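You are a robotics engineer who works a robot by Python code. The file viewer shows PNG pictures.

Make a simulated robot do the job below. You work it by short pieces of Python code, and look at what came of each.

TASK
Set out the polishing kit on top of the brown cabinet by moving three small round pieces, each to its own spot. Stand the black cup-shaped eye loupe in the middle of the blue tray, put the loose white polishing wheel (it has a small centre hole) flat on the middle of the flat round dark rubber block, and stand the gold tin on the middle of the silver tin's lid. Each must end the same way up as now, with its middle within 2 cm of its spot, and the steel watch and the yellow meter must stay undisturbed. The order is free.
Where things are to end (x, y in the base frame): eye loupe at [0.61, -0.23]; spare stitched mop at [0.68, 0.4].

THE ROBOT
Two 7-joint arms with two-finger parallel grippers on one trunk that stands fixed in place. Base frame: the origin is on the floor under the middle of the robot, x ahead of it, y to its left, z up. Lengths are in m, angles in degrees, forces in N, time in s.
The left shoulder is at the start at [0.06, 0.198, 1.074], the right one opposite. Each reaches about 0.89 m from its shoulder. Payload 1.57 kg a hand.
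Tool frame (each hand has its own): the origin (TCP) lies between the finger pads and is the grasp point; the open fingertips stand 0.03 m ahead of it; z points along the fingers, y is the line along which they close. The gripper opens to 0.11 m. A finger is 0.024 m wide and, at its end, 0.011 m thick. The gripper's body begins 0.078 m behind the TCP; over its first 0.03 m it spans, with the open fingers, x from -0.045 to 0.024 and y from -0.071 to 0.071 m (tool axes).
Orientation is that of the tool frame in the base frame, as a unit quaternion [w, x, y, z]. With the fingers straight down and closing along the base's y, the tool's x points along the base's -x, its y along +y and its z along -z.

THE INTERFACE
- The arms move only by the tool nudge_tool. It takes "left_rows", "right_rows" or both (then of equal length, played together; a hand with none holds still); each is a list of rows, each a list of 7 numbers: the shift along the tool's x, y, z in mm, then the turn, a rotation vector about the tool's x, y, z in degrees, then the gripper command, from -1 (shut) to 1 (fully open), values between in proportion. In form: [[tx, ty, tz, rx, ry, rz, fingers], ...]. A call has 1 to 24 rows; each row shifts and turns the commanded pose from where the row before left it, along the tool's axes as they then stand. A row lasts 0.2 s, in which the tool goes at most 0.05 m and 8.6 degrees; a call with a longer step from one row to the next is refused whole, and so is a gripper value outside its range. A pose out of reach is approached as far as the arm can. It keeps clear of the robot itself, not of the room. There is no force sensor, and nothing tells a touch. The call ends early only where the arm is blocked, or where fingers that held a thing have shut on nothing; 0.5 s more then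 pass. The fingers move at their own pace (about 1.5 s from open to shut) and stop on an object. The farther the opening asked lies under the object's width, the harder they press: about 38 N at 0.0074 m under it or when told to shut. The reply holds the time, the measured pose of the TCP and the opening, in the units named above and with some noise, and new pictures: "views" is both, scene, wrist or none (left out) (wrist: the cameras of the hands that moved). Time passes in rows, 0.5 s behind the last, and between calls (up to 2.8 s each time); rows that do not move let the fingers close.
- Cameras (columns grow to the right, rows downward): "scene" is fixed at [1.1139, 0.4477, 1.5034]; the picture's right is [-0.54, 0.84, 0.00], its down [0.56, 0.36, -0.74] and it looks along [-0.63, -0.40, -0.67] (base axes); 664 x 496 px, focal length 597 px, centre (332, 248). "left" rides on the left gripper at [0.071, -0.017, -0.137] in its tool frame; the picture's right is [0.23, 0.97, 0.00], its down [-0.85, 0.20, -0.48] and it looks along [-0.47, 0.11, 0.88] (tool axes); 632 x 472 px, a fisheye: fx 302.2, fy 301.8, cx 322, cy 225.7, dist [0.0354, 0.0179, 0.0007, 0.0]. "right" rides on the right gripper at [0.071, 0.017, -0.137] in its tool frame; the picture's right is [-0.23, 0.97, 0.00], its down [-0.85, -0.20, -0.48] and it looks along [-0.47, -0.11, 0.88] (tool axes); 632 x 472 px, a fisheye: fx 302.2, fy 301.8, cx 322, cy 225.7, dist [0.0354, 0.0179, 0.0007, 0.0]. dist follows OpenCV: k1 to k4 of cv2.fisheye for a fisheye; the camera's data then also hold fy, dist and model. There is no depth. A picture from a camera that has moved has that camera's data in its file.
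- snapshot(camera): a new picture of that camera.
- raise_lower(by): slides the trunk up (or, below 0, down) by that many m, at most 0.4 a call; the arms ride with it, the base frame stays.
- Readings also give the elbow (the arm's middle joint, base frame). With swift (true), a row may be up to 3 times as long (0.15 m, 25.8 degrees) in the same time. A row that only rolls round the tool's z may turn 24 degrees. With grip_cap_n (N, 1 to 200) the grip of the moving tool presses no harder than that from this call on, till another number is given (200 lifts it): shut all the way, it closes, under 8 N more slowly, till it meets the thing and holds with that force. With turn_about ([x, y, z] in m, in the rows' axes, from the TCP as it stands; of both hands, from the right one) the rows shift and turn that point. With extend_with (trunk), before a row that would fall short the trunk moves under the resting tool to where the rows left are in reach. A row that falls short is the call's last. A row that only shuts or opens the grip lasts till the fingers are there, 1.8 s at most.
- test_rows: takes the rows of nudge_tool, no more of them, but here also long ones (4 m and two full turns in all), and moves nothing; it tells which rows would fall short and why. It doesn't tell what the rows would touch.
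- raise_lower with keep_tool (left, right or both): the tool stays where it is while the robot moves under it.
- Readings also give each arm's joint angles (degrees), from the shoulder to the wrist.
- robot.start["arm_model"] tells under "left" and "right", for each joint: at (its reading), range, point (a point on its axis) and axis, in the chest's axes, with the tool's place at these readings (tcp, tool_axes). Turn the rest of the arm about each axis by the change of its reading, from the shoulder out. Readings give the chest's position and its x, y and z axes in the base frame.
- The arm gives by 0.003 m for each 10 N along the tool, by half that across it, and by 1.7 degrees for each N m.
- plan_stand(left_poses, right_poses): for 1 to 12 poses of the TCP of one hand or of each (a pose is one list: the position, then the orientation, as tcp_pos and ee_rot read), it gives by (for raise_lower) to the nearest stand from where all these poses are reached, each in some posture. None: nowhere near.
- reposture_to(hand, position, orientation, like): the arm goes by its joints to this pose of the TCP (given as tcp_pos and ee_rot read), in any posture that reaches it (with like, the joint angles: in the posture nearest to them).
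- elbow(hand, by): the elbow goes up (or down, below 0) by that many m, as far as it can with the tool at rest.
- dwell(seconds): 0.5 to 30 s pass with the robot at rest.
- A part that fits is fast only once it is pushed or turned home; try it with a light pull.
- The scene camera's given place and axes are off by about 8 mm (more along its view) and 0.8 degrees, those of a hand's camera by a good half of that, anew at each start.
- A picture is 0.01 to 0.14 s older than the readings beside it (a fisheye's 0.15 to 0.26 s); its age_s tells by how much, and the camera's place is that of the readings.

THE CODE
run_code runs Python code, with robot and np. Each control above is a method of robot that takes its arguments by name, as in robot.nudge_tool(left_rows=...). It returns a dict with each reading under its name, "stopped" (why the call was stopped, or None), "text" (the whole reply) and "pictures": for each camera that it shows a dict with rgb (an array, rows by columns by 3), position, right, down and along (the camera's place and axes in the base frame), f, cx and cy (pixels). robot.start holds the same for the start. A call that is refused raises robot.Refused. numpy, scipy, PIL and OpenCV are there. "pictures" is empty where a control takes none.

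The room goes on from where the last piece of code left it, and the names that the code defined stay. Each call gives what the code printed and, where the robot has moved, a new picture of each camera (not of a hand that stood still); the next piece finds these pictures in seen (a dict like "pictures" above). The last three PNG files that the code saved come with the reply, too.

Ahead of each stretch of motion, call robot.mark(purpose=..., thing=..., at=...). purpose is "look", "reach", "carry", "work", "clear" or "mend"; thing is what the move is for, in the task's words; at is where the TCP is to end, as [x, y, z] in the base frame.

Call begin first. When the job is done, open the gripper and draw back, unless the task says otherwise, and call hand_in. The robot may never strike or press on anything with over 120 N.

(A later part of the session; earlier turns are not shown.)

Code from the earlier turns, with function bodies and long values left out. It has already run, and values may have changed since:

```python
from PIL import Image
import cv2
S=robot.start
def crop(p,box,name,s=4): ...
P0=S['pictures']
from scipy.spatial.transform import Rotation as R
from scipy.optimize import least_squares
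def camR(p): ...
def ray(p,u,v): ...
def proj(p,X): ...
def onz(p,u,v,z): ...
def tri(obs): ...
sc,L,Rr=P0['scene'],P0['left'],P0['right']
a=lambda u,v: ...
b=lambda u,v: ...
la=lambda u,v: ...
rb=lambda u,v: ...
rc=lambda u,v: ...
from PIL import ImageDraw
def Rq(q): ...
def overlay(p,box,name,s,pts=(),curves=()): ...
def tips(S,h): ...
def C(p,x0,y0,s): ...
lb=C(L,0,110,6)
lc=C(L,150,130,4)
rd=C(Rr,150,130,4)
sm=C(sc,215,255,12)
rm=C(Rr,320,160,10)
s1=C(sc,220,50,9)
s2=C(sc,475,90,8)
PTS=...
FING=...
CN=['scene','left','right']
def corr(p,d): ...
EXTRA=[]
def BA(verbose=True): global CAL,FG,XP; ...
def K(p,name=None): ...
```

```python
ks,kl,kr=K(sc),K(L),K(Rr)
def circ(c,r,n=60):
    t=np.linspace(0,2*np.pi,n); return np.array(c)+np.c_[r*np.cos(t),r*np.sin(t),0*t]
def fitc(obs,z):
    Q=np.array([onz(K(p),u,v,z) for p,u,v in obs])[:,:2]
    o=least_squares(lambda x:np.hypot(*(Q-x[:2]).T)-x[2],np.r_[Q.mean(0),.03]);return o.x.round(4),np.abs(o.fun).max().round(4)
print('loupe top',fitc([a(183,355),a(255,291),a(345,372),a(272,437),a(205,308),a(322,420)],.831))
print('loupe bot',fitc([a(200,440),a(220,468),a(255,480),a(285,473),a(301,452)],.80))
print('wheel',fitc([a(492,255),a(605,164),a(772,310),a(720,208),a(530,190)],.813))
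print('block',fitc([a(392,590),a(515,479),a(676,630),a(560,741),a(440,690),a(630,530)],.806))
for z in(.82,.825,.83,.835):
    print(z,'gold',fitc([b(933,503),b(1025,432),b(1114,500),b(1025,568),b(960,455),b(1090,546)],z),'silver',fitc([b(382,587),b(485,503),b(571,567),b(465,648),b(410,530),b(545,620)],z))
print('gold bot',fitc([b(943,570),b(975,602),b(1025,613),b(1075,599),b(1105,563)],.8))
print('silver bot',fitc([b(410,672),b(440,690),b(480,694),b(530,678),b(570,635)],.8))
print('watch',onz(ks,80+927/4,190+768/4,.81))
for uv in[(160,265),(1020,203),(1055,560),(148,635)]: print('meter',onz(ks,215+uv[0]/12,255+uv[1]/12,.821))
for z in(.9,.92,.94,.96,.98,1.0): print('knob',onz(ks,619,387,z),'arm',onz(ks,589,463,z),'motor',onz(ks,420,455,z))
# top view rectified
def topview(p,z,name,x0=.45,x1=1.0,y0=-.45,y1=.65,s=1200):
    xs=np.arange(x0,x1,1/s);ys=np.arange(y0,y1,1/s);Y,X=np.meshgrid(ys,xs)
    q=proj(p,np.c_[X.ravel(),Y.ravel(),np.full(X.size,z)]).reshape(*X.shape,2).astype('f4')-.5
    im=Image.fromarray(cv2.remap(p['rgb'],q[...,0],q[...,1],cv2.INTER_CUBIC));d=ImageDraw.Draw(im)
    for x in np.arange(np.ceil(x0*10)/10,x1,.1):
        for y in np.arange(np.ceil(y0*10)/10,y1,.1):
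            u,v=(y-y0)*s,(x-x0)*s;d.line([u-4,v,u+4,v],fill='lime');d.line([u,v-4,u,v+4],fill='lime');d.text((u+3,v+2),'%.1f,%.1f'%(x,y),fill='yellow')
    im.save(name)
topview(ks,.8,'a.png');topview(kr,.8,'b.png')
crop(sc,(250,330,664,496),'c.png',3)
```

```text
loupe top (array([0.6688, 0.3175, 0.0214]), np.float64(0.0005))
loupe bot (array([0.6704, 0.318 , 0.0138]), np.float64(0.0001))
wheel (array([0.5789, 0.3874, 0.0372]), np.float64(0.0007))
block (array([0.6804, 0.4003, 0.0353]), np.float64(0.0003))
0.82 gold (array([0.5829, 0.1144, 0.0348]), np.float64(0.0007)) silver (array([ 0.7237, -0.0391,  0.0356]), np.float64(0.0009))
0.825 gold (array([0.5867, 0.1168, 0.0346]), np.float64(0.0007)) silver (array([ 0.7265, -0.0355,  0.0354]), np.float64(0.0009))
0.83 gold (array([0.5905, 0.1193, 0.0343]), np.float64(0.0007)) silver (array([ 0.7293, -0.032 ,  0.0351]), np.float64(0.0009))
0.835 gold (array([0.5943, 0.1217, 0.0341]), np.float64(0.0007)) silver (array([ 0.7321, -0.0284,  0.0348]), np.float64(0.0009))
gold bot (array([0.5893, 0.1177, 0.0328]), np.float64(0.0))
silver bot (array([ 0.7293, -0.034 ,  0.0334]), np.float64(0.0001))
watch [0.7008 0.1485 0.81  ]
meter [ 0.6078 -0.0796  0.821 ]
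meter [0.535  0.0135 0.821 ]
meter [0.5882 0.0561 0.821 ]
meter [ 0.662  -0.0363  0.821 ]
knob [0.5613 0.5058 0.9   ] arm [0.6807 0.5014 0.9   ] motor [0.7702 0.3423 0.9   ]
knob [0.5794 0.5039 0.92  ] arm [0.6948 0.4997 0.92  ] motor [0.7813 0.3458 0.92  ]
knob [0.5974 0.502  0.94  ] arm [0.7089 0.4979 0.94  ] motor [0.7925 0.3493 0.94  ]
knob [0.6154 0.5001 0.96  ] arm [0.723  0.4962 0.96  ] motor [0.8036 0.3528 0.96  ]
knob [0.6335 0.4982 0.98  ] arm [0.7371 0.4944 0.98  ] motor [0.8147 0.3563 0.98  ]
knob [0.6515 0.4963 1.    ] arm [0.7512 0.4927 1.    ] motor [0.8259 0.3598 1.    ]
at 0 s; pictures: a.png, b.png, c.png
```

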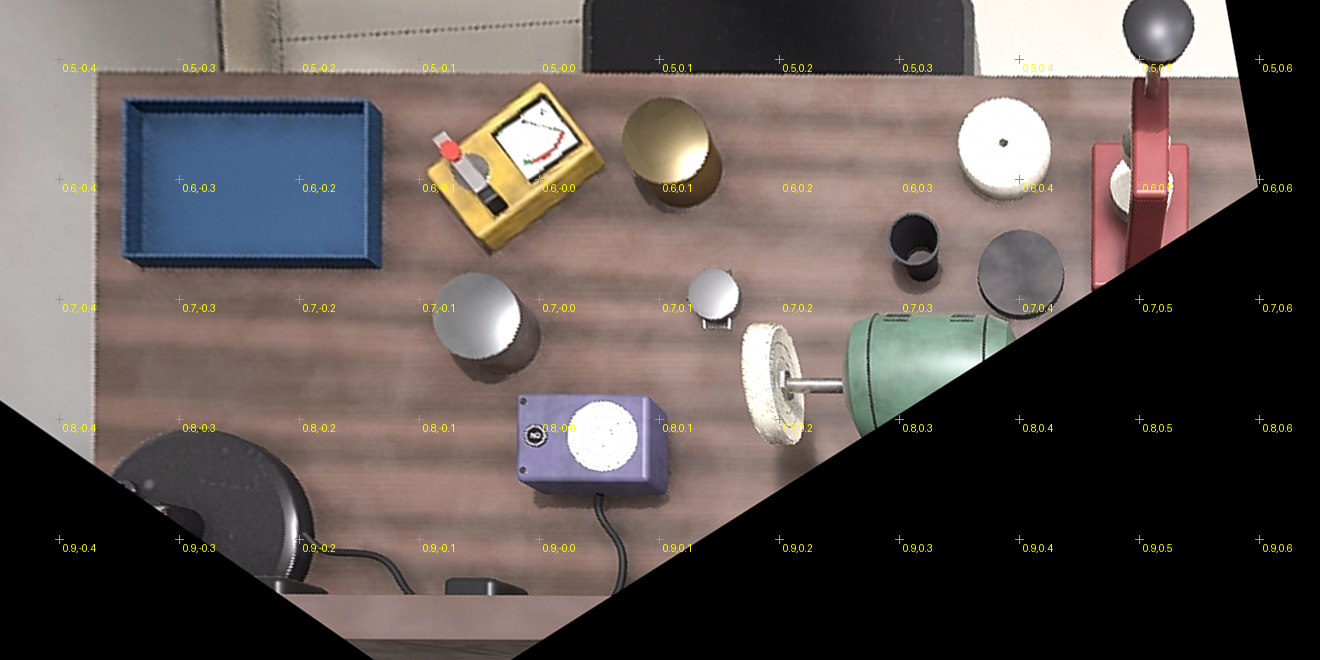

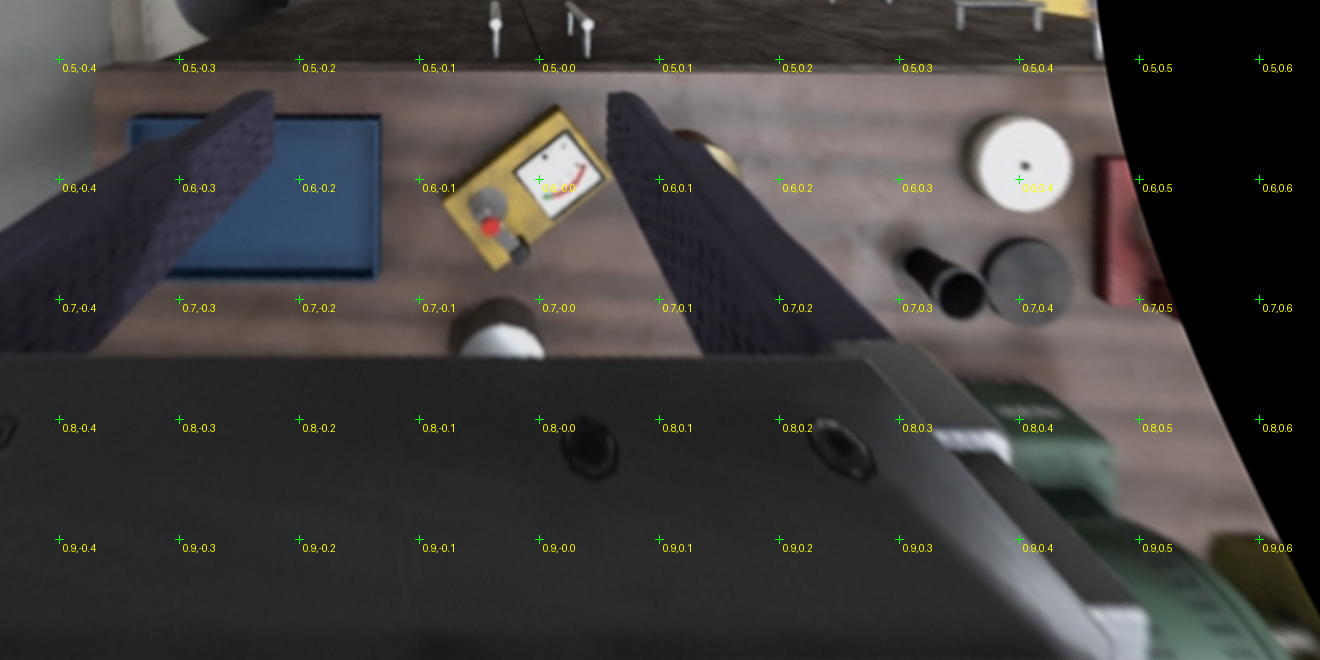

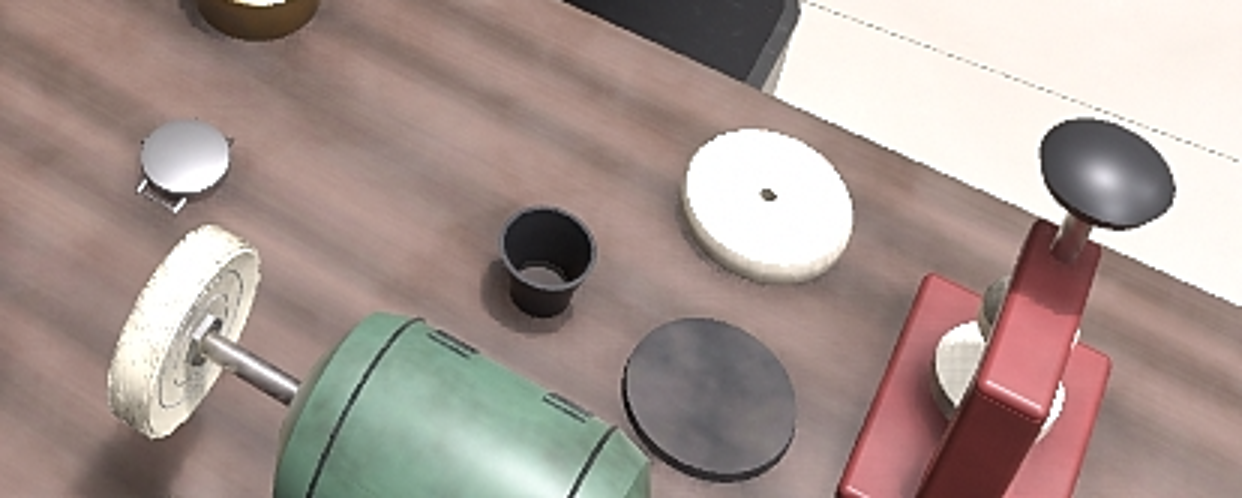

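```python
from scipy.spatial.transform import Slerp
from scipy.interpolate import BSpline
R0=R.from_matrix(np.diag([-1.,1,-1]))
def ori(yaw,tilt): return R.from_euler('z',yaw,degrees=True)*R.from_euler('y',-tilt,degrees=True)*R0
def qw(r): q=r.as_quat(); return [float(q[3]),*map(float,q[:3])]
def tcp(G,r,d): return np.array(G)-r.apply([0,0,d])
def gcmd(w): return float(np.clip(w/.055-1,-1,1))
ST=S
def pose(h): return np.array(ST[h+'_tcp_pos']),Rq(ST[h+'_ee_rot'])
def curve(ctrl,r0,r1,n,ra=0.,rb=1.):
    ctrl=np.array(ctrl,float);k=min(2,len(ctrl)-1)
    t=np.r_[np.zeros(k),np.linspace(0,1,len(ctrl)-k+1),np.ones(k)]
    D=BSpline(t,ctrl,k)(np.linspace(0,1,600));s=np.r_[0,np.cumsum(np.linalg.norm(np.diff(D,axis=0),axis=1))];s/=s[-1]
    i=np.arange(n);v=np.minimum(1,np.minimum(i+.6,n-i-.6)/min(3,n/2));f=np.cumsum(v)/v.sum()
    sl=Slerp([0,1],R.concatenate([r0,r1]))
    return [(np.array([np.interp(x,s,D[:,j]) for j in range(3)]),sl(float(np.clip((x-ra)/(rb-ra),0,1)))) for x in f]
def torows(p,r,path,g):
    rows=[];g=np.broadcast_to(g,len(path))
    for (p1,r1),gi in zip(path,g):
        rows.append([*map(float,r.inv().apply(p1-p)*1000),*map(float,(r.inv()*r1).as_rotvec(degrees=True)),float(gi)]);p,r=p1,r1
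    return rows
def stat(rows):
    A=np.array(rows);return len(A),np.linalg.norm(A[:,:3],axis=1).max().round(1),np.linalg.norm(A[:,3:6],axis=1).max().round(1)
def go(h,rows,**kw):
    global ST
    ST=robot.nudge_tool(**{h+'_rows':rows},**kw)
    print('stopped',ST['stopped'],'t',ST['t'],ST[h+'_tcp_pos'],ST[h+'_ee_rot'],'gap',ST[h+'_finger_gap'],ST[h+'_joint angles'],'elbow',ST[h+'_elbow'],ST['chest position'])
    return ST
print(ori(45,25).apply([0,0,1]))
GOLD=np.array([.5892,.118]);SILV=np.array([.7287,-.0335])
rg=ori(45,25);rs=ori(20,25)
Tg=tcp([*GOLD,.819],rg,.02);Ts=tcp([*SILV,.847],rs,.02)
up=np.array([0,0,1.])
path=[(Tg-rg.apply([0,0,.07]),rg),(Tg,rg),(Tg+.08*up,rg),(Ts+.05*up,rs),(Ts,rs),(Ts-rs.apply([0,0,.08]),rs),(np.array([.36,-.38,1.02]),ori(-20,10))]
print(robot.test_rows(right_rows=torows(*pose('right'),path,1))['text'])
rl=ori(15,25);rt=ori(-38,25);rw=ori(35,20)
Tl=tcp([.6692,.3176,.831],rl,.014);Tt=tcp([.609,-.231,.834],rt,.014)
Tw=tcp([.5795,.387,.81],rw,.026);Tb=tcp([.681,.4005,.816],rw,.026)
path=[(Tl-rl.apply([0,0,.07]),rl),(Tl,rl),(Tl+.1*up-[.04,0,0],rl),(Tt+.1*up,rt),(Tt,rt),(Tt+.1*up,rt),(Tw+.1*up,rw),(Tw,rw),(Tw+.04*up,rw),(Tb+.04*up,rw),(Tb,rw)]
print(robot.test_rows(left_rows=torows(*pose('left'),path,1))['text'])
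print(robot.plan_stand(left_poses=[[*map(float,p),*qw(r)] for p,r in path])['text'])
for uv in[(195,215),(310,130)]: print('wall foot',onz(ks,*uv,0))
for uv in[(90,60),(140,190)]: print('wall foot',onz(kr,*uv,0))
crop(sc,(0,0,200,496),'a.png',2)
```

```text
[ 0.2988  0.2988 -0.9063]
every row is in reach
left hand would fall short: row 4, 5, 6, 7 (row 4: the arm would meet the other arm; short by 0.226 m and 22.0 degrees; another posture of the arm reaches the last pose; with extend_with the robot looks for a place from which the rows are in reach)
by: None
wall foot [-0.1996 -1.0634  0.    ]
wall foot [-1.0069 -1.0435  0.    ]
wall foot [ 0.0104 -0.9898  0.    ]
wall foot [ 0.6536 -0.987   0.    ]
at 0 s; pictures: scene, a.png
```

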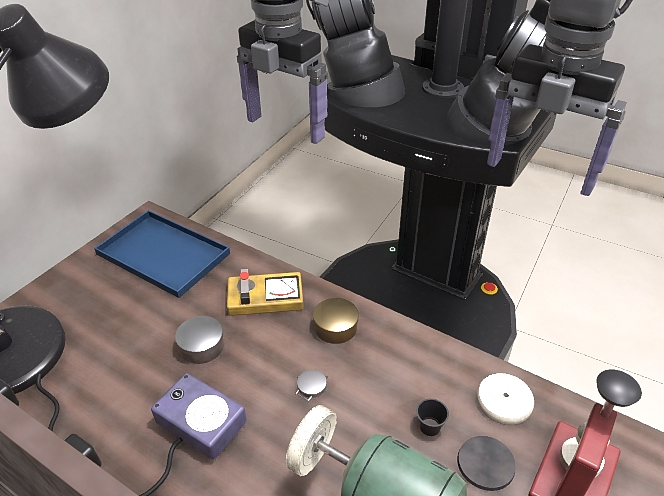

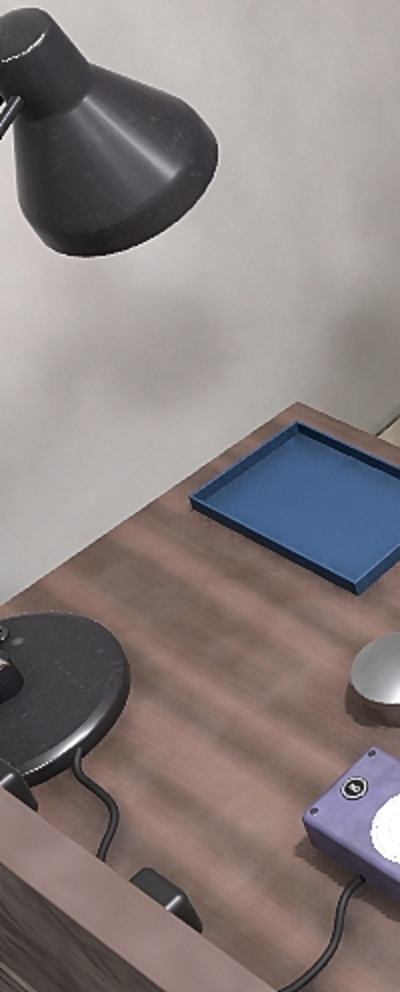

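```python
for p,r in path: print(p.round(3),robot.plan_stand(left_poses=[[*map(float,p),*qw(r)]])['text'])
for t in(25,30,35):
    r=ori(-38,t);T=tcp([.609,-.231,.834],r,.014)
    print(t,robot.plan_stand(left_poses=[[*map(float,T+z*up),*qw(r)] for z in(0,.08)])['text'])
AM=S['arm_model']
def fk(h,q,chest=None):
    m=AM[h];Rm=R.identity();t=np.zeros(3);pts=[]
    for i in range(7):
        p=np.array(m['point'][i]);pts.append(Rm.apply(p)+t)
        ri=R.from_rotvec(np.array(m['axis'][i])*np.radians(q[i]-m['at'][i]))
        t=t+Rm.apply(p-ri.apply(p));Rm=Rm*ri
    c=np.array(chest if chest is not None else ST['chest position'])
    return Rm.apply(m['tcp'])+t+c,Rm*R.from_matrix(np.array(m['tool_axes']).T),np.array(pts)+c
def ik(h,p,r,q0):
    rg_=np.array(AM[h]['range'])
    def f(q):
        a_,b_,_=fk(h,q);return np.r_[(a_-p)*1000,(b_.inv()*r).as_rotvec(degrees=True)*3,(q-q0)*.01]
    o=least_squares(f,np.clip(q0,rg_[:,0]+.1,rg_[:,1]-.1),bounds=rg_.T);return o.x,np.abs(o.fun[:6]).max()
q=np.array(S['left_joint angles'])
for p,r in path:
    q,e=ik('left',p,r,q);print(q.round(0),round(e,1),fk('left',q)[2][[3,5]].round(2).tolist())
```

```text
[0.635 0.308 0.907] by: 0.0
[0.663 0.316 0.844] by: 0.0
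[0.623 0.316 0.944] by: 0.0
[ 0.604 -0.227  0.947] by: None
[ 0.604 -0.227  0.847] by: None
[ 0.604 -0.227  0.947] by: None
[0.572 0.382 0.934] by: 0.0
[0.572 0.382 0.834] by: 0.0
[0.572 0.382 0.874] by: 0.0
[0.674 0.395 0.88 ] by: 0.0
[0.674 0.395 0.84 ] by: 0.0
25 by: None
30 by: None
35 by: None
[ -1.  31. -11.  95. -33.  29.  30.] 0.0 [[0.25, 0.28, 1.3], [0.54, 0.28, 1.13]]
[  2.  42. -11.  88. -33.  25.  29.] 0.0 [[0.29, 0.28, 1.26], [0.56, 0.29, 1.06]]
[ -1.  26.  -9.  96. -32.  34.  27.] 0.0 [[0.23, 0.29, 1.32], [0.52, 0.29, 1.16]]
[-34.  63.   9.  58. -31.  49.  15.] 0.0 [[0.3, 0.08, 1.23], [0.52, -0.16, 1.17]]
[-33.  71.   6.  62. -33.  38.  17.] 0.0 [[0.31, 0.06, 1.19], [0.52, -0.16, 1.07]]
[-34.  63.   9.  58. -31.  49.  14.] 0.0 [[0.3, 0.08, 1.23], [0.52, -0.16, 1.17]]
[ -8.  24. -24.  99. -27.  38.  37.] 0.0 [[0.21, 0.29, 1.33], [0.5, 0.33, 1.16]]
[ -4.  35. -26. 101. -27.  24.  40.] 0.0 [[0.26, 0.28, 1.29], [0.5, 0.33, 1.06]]
[ -5.  30. -25. 101. -27.  29.  39.] 0.0 [[0.24, 0.28, 1.31], [0.5, 0.33, 1.1]]
[  3.  46. -18.  70. -20.  42.  32.] 0.0 [[0.3, 0.28, 1.24], [0.61, 0.35, 1.11]]
[  4.  50. -18.  71. -20.  38.  32.] 0.0 [[0.31, 0.28, 1.23], [0.61, 0.35, 1.07]]
at 0 s; pictures: scene
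```

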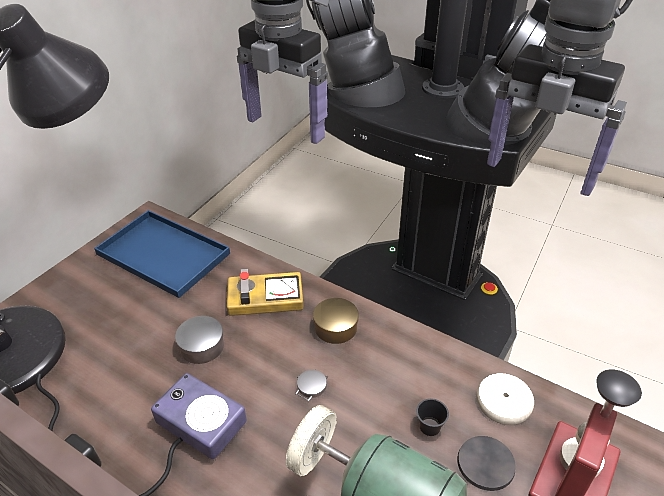

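```python
p,r=pose('right');pre=Tg-rg.apply([0,0,.06])
pa=curve([p,pre-rg.apply([0,0,.07]),pre],r,rg,10,0,.95)
rows=torows(p,r,pa,gcmd(.095));print(stat(rows))
robot.mark(purpose='reach',thing='gold tin',at=Tg.round(4).tolist())
S1=go('right',rows,views='both')
def pics(st):
    P=st['pictures']
    for k in P:P[k]['name']=k
    return P
P1=pics(S1);print(pre)
```

```text
(10, np.float64(36.2), np.float64(7.7))
stopped None t 3.1 [0.5649, 0.092, 0.8927] [0.199, -0.372, 0.903, 0.084] gap 0.0947 [-22.6, 44.1, 5.5, 96.0, -28.5, 27.8, 2.1] elbow [0.2818, -0.1763, 1.2922] [0.0007, 0.0012, 1.0737]
[0.5653 0.0941 0.8915]
at 3 s; pictures: scene, right
```

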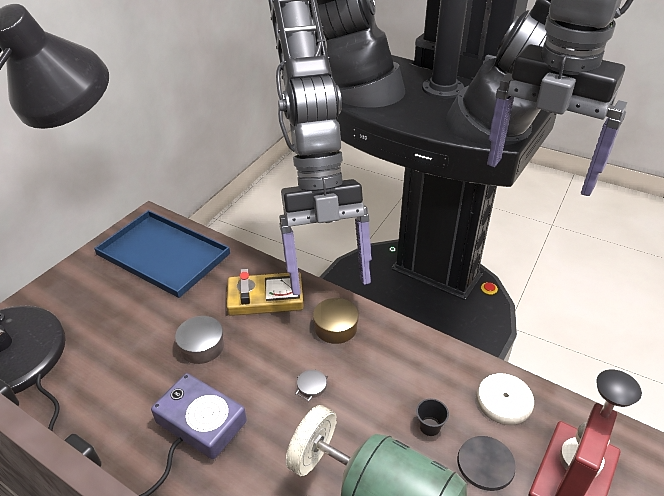

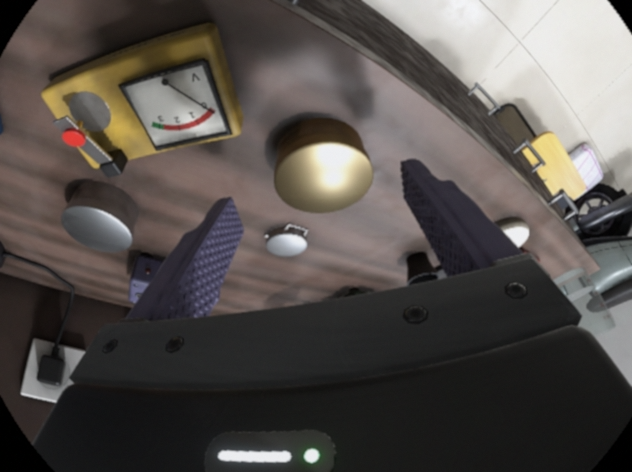

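```python
S1b=robot.snapshot(camera='right');print(S1b['text'])
r1=pics(S1b)['right'];print(r1['position'],P1['right']['position'])
overlay(K(r1),(240,90,440,270),'a.png',6,tips(S1,'right'),[circ([*GOLD,.828],.0343),circ([*GOLD,.8],.0335)])
overlay(K(r1),(30,50,230,270),'b.png',5,[XP[n] for n in('red','pivot','green')],[circ([*SILV,.829],.035),circ([*SILV,.8],.034)])
overlay(ks,(270,240,390,350),'c.png',9,tips(S1,'right'),[circ([*GOLD,.828],.0343),circ([*GOLD,.8],.0335)])
```

```text
taken
[0.4672 0.0186 0.9873] [0.4672 0.0186 0.9873]
at 3 s; pictures: a.png, b.png, c.png
```

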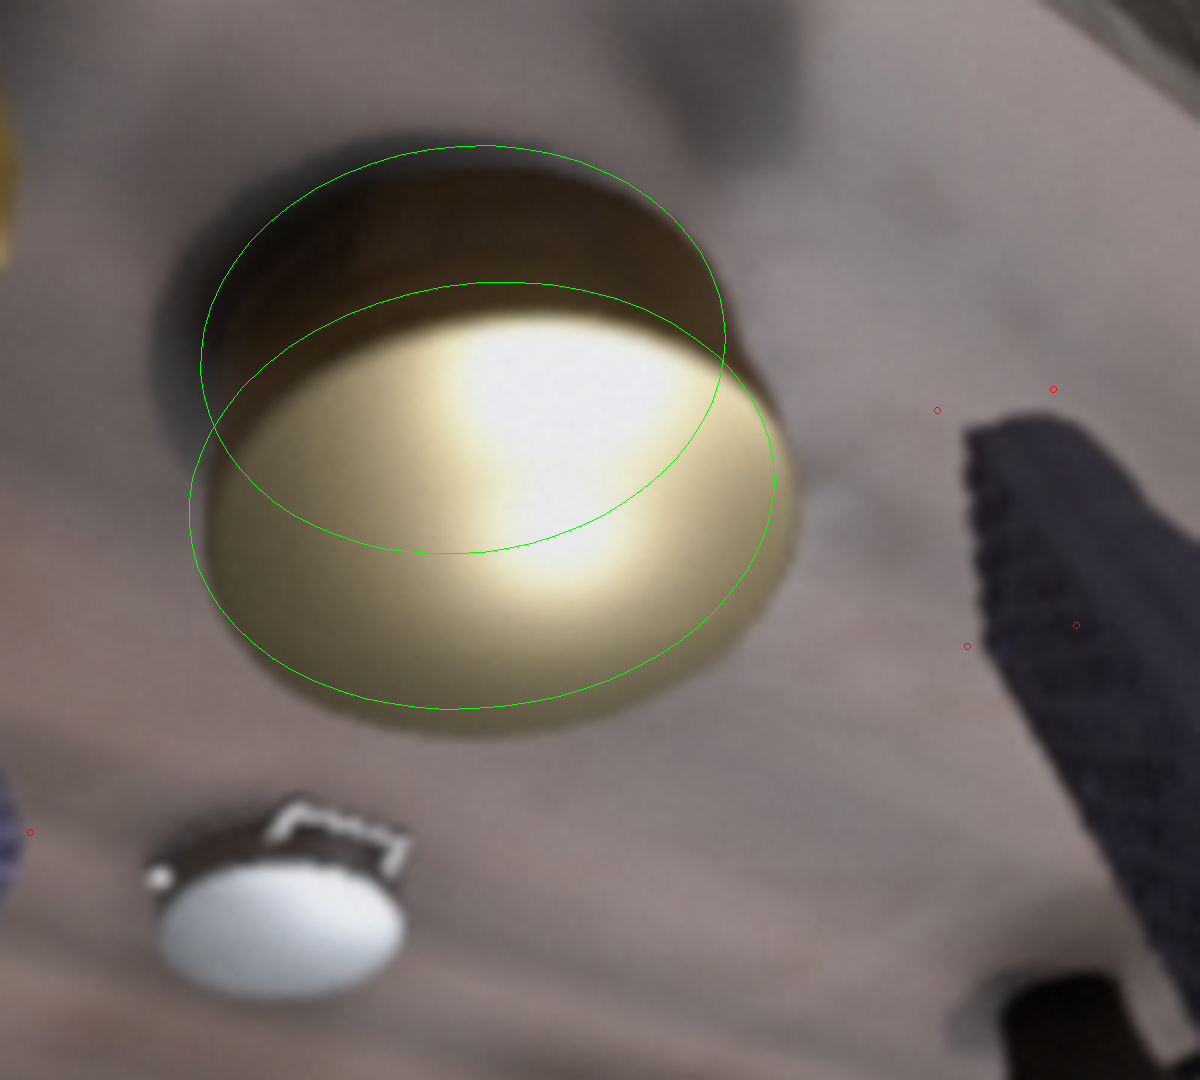

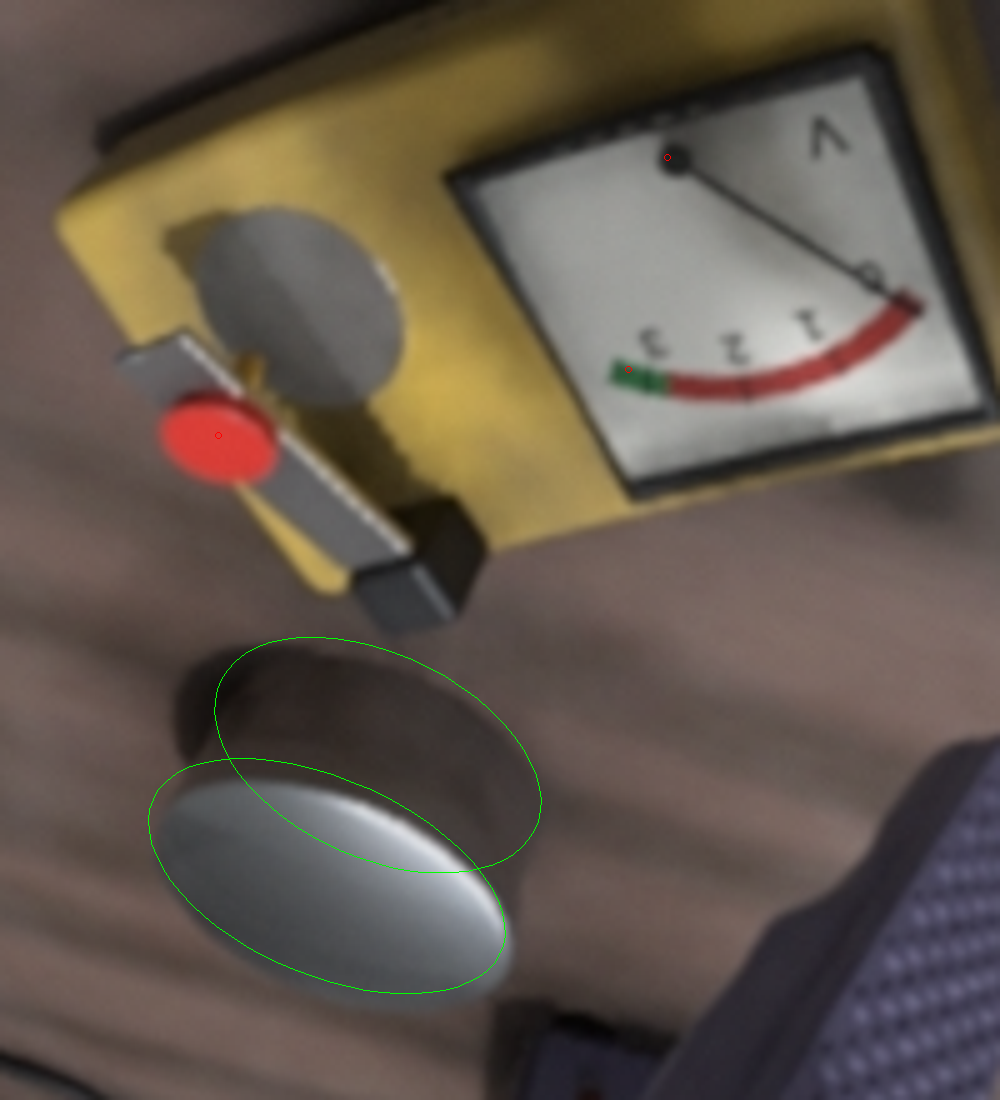

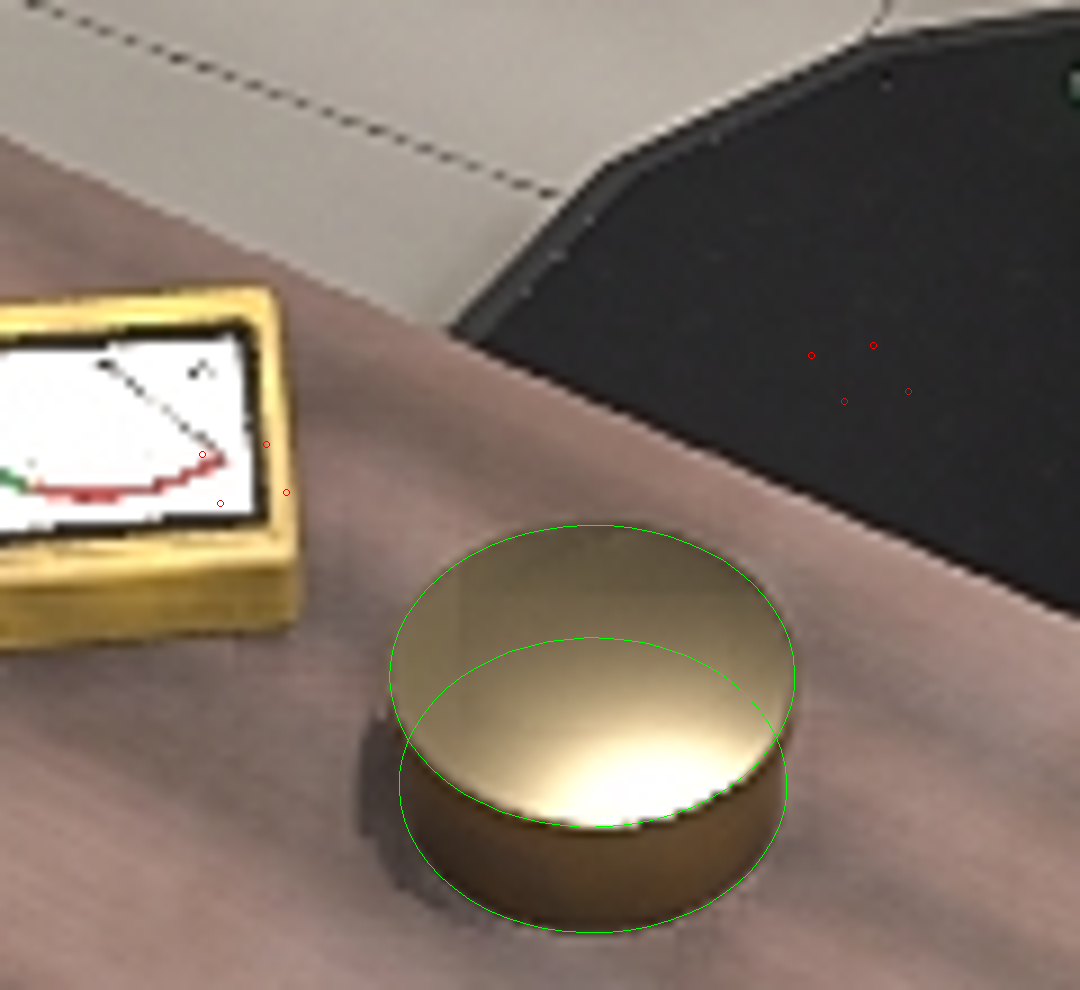

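```python
ga=C(r1,240,90,6);gb=C(r1,30,50,5)
def cen(obs,z):
    c,e=fitc(obs,z);print('  fit',c,e);p=obs[0][0];return (p,*proj(K(p),[c[0],c[1],z])[0])
gs=[b(933,503),b(1025,432),b(1114,500),b(1025,568),b(960,455),b(1090,546)]
ss=[b(382,587),b(485,503),b(571,567),b(465,648),b(410,530),b(545,620)]
gr=[ga(205,545),ga(530,313),ga(800,510),ga(475,741),ga(310,378),ga(720,368),ga(700,672),ga(280,682)]
sr=[gb(157,838),gb(260,780),gb(420,830),gb(515,950),gb(410,1012),gb(240,957)]
PTS['gold']=[cen(gs,.83),cen(gr,.83)];PTS['silver']=[cen(ss,.83),cen(sr,.83)]
PTS['red'].append(gb(218,441));PTS['pivot'].append(gb(674,159));PTS['green'].append(gb(640,379))
PTS['watch']=[b(927,768),ga(280,931)]
BA();ks=K(sc)
gsb=[b(943,570),b(975,602),b(1025,613),b(1075,599),b(1105,563)];grb=[ga(222,350),ga(300,230),ga(490,168),ga(650,210),ga(730,300)]
for z in(.798,.8,.802,.804): print(z,fitc(gsb,z),fitc(grb,z))
overlay(K(P1['scene']),(270,240,390,350),'c.png',9,tips(S1,'right'),[circ(XP['gold'],.0343)])
```

```text
fit [0.5905 0.1193 0.0343] 0.0007
  fit [0.5908 0.1218 0.0351] 0.0002
  fit [ 0.7293 -0.032   0.0351] 0.0009
  fit [ 0.7329 -0.0314  0.0356] 0.0004
cost 21.56170294927641 64
scene [ 0.0061 -0.0048  0.0035  0.5561 -0.3126  0.2775]
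left [-0.0048  0.0041  0.0044  0.0513  0.2025  0.7651]
right [ 0.0022 -0.0001  0.0109 -0.2709  0.19   -0.4287]
fg [-0.0005  0.0011 -0.0006]
hole [0.5789 0.3868 0.8171] [0.0009 0.0009 0.0014]
loupe [0.6686 0.3179 0.833 ] [0.0011 0.0009 0.0013]
block [0.6805 0.4017 0.8089] [0.0012 0.001  0.0015]
red [ 0.6091 -0.0404  0.8478] [0.0008 0.0007 0.0012]
pivot [0.5684 0.0015 0.8246] [0.0007 0.0006 0.0013]
green [0.6006 0.0045 0.8234] [0.0008 0.0006 0.0012]
t1 [ 0.5438 -0.13    0.814 ] [0.0009 0.0009 0.0015]
t2 [ 0.6719 -0.1318  0.814 ] [0.0011 0.001  0.0014]
t3 [ 0.5445 -0.3293  0.8143] [0.0013 0.0016 0.0015]
cab [ 0.5082 -0.3675  0.7999] [0.0014 0.0021 0.0023]
press [0.5762 0.4612 0.8101] [0.001  0.001  0.0015]
gold [0.5897 0.1207 0.8317] [0.0007 0.0006 0.0011]
silver [ 0.7291 -0.0302  0.8322] [0.0011 0.0009 0.0011]
watch [0.6994 0.1497 0.811 ] [0.001  0.0008 0.001 ]
0.798 (array([0.5861, 0.1169, 0.0329]), np.float64(0.0)) (array([0.5923, 0.1226, 0.0342]), np.float64(0.0002))
0.8 (array([0.5876, 0.1179, 0.0328]), np.float64(0.0)) (array([0.591 , 0.1216, 0.0338]), np.float64(0.0002))
0.802 (array([0.5891, 0.1188, 0.0327]), np.float64(0.0)) (array([0.5897, 0.1205, 0.0334]), np.float64(0.0002))
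0.804 (array([0.5905, 0.1198, 0.0326]), np.float64(0.0)) (array([0.5884, 0.1195, 0.0331]), np.float64(0.0002))
at 3 s; pictures: c.png
```

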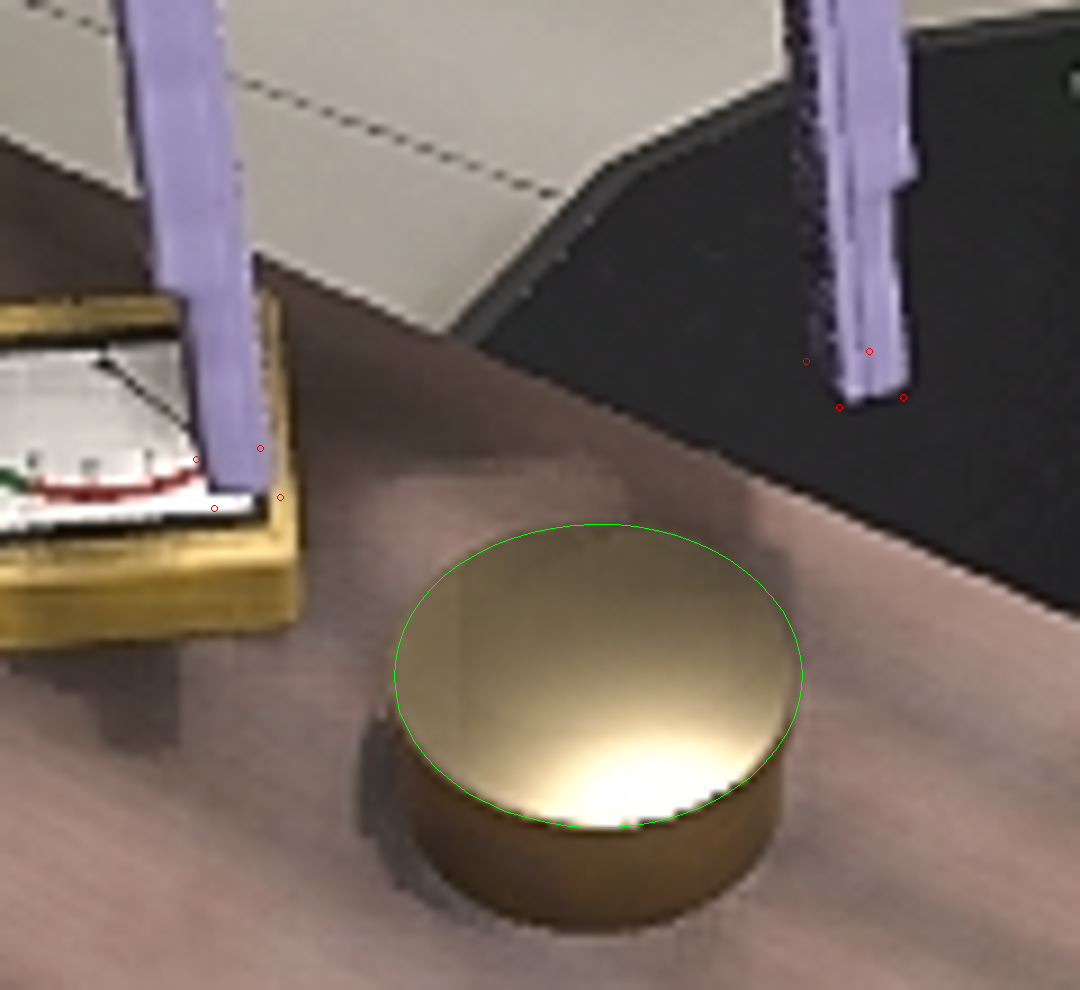

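```python
GOLD=np.array([.5897,.1203]);SILV=np.array([.729,-.0308]);ZT=.8025
Tg=tcp([*GOLD,.8215],rg,.02)
p,r=pose('right');rows=torows(p,r,curve([p,Tg],r,rg,5),gcmd(.095))+[[0]*6+[gcmd(.095)],[0]*6+[-1]];print(stat(rows),Tg)
robot.mark(purpose='reach',thing='gold tin',at=Tg.round(4).tolist())
S2=go('right',rows,views='both',grip_cap_n=15);P2=pics(S2)
```

```text
(7, np.float64(22.7), np.float64(0.1)) [0.5837 0.1143 0.8396]
stopped None t 6.4 [0.5846, 0.1162, 0.8384] [0.2, -0.377, 0.901, 0.08] gap 0.0686 [-23.8, 54.4, 3.5, 88.7, -29.8, 24.7, 2.8] elbow [0.3079, -0.1423, 1.2527] [0.0008, 0.0013, 1.0737]
at 6 s; pictures: scene, right
```

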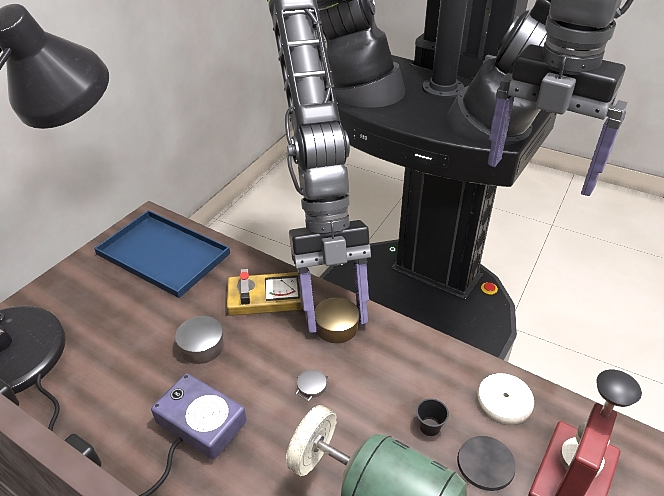

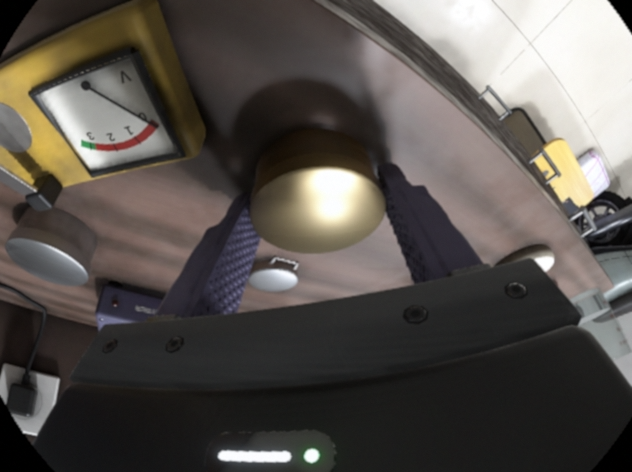

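```python
r2=P2['right']
overlay(K(r2),(220,100,440,300),'a.png',5,tips(S2,'right'),[circ([*GOLD,.8315],.0345),circ([*GOLD,.8025],.033)])
overlay(K(r2),(0,60,200,300),'b.png',5,[XP[n] for n in('red','pivot','green')],[circ([*SILV,.8315],.035),circ([*SILV,.8025],.0335)])
overlay(K(P2['scene']),(280,270,390,360),'c.png',9,tips(S2,'right'),[circ([*GOLD,.8315],.0345)])
```

```text
at 6 s; pictures: a.png, b.png, c.png
```

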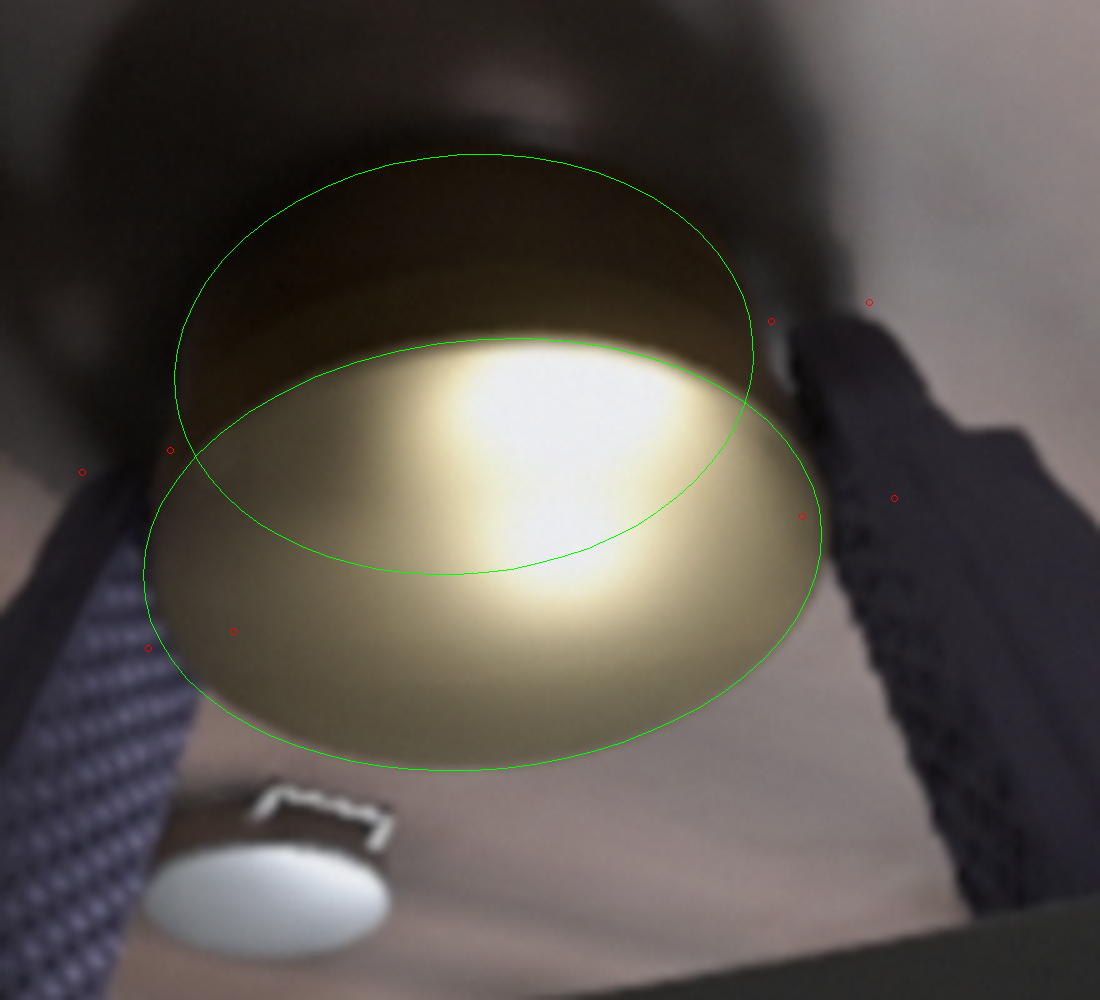

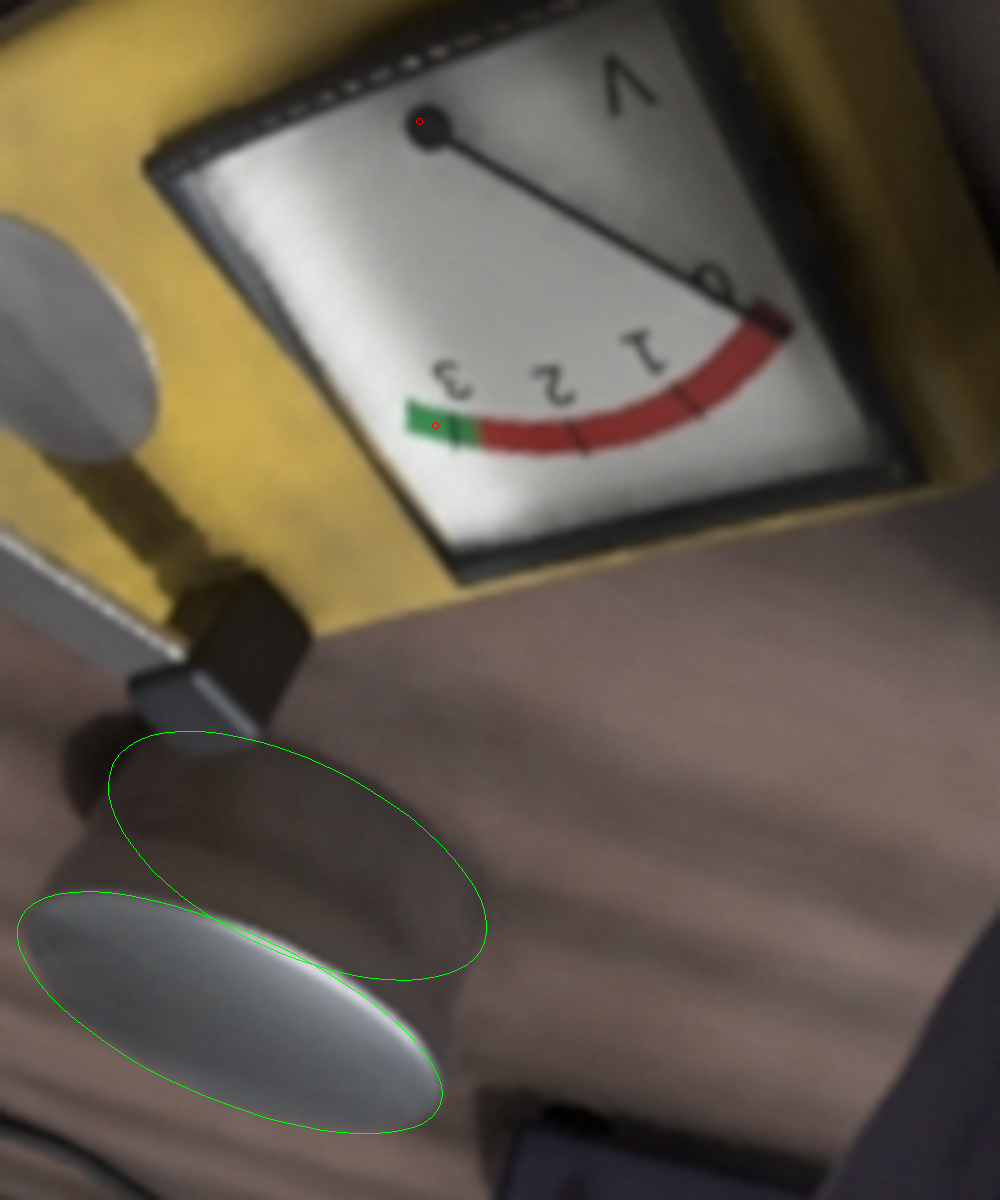

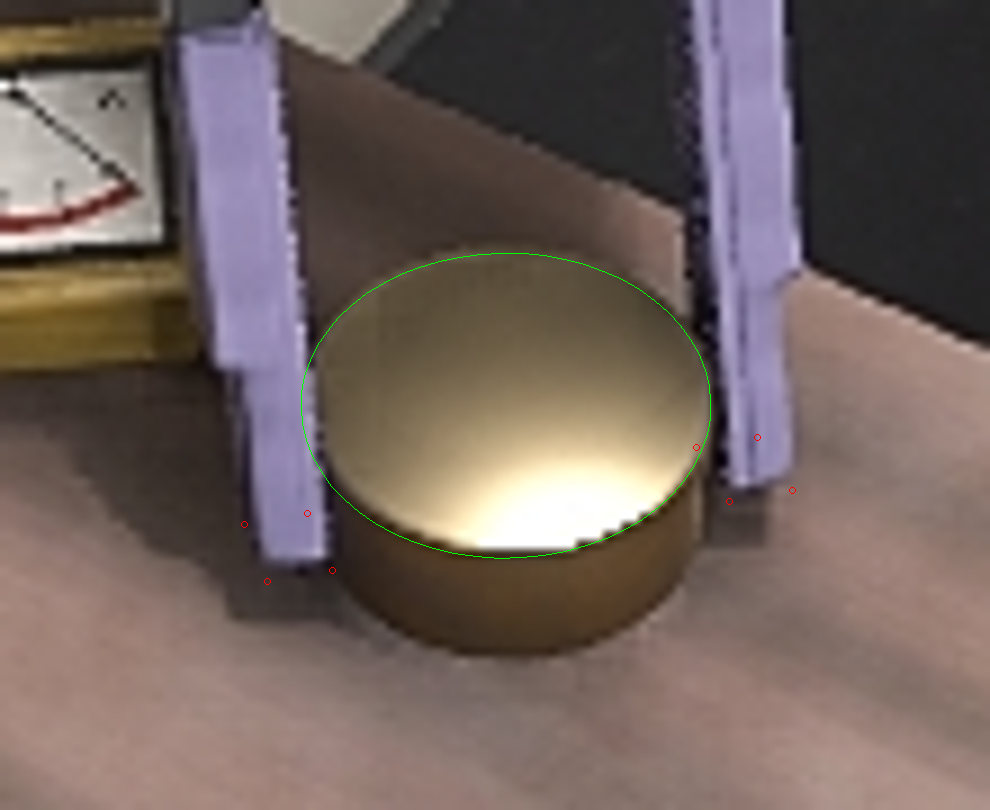

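```python
CMD={h:pose(h) for h in('left','right')}
def move(h,pa,g,tail=(),**kw):
    rows=torows(*CMD[h],pa,g)+[[0.]*6+[float(x)] for x in tail];print(stat(rows))
    st=go(h,rows,**kw);CMD[h]=pa[-1] if st['stopped'] is None else pose(h);print('aim',pa[-1][0]);return st
p,r=CMD['right'];off=r.inv().apply(np.array([*GOLD,ZT])-p)
rs=R.from_euler('z',-25,degrees=True)*r
Ts=np.array([*SILV,ZT+.029])-rs.apply(off)
pa=curve([p,p+.08*up,Ts+.052*up,Ts+.015*up],r,rs,12,.15,.9)
robot.mark(purpose='carry',thing='gold tin',at=Ts.round(4).tolist())
S3=move('right',pa,-1,tail=[-1],views='both');P3=pics(S3)
p,r=pose('right');B=p+r.apply(off);print(B)
overlay(K(P3['right']),(200,80,440,300),'a.png',5,[],[circ(B+.029*up,.0345),circ(B,.033),circ([*SILV,.8315],.035),circ([*SILV,.8025],.0335)])
overlay(K(P3['scene']),(140,270,260,380),'b.png',8,[],[circ(B+.029*up,.0345),circ(B,.033),circ([*SILV,.8315],.035)])
```

```text
(13, np.float64(29.4), np.float64(3.7))
stopped None t 9.1 [0.7222, -0.0334, 0.881] [0.213, -0.172, 0.961, 0.034] gap 0.0686 [-13.9, 57.3, -1.3, 66.0, -23.9, 38.0, 5.6] elbow [0.3301, -0.183, 1.2242] [0.0021, 0.0013, 1.0738]
aim [ 0.7226 -0.0324  0.8824]
[ 0.7286 -0.0319  0.8451]
at 9 s; pictures: scene, right, a.png, b.png
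```

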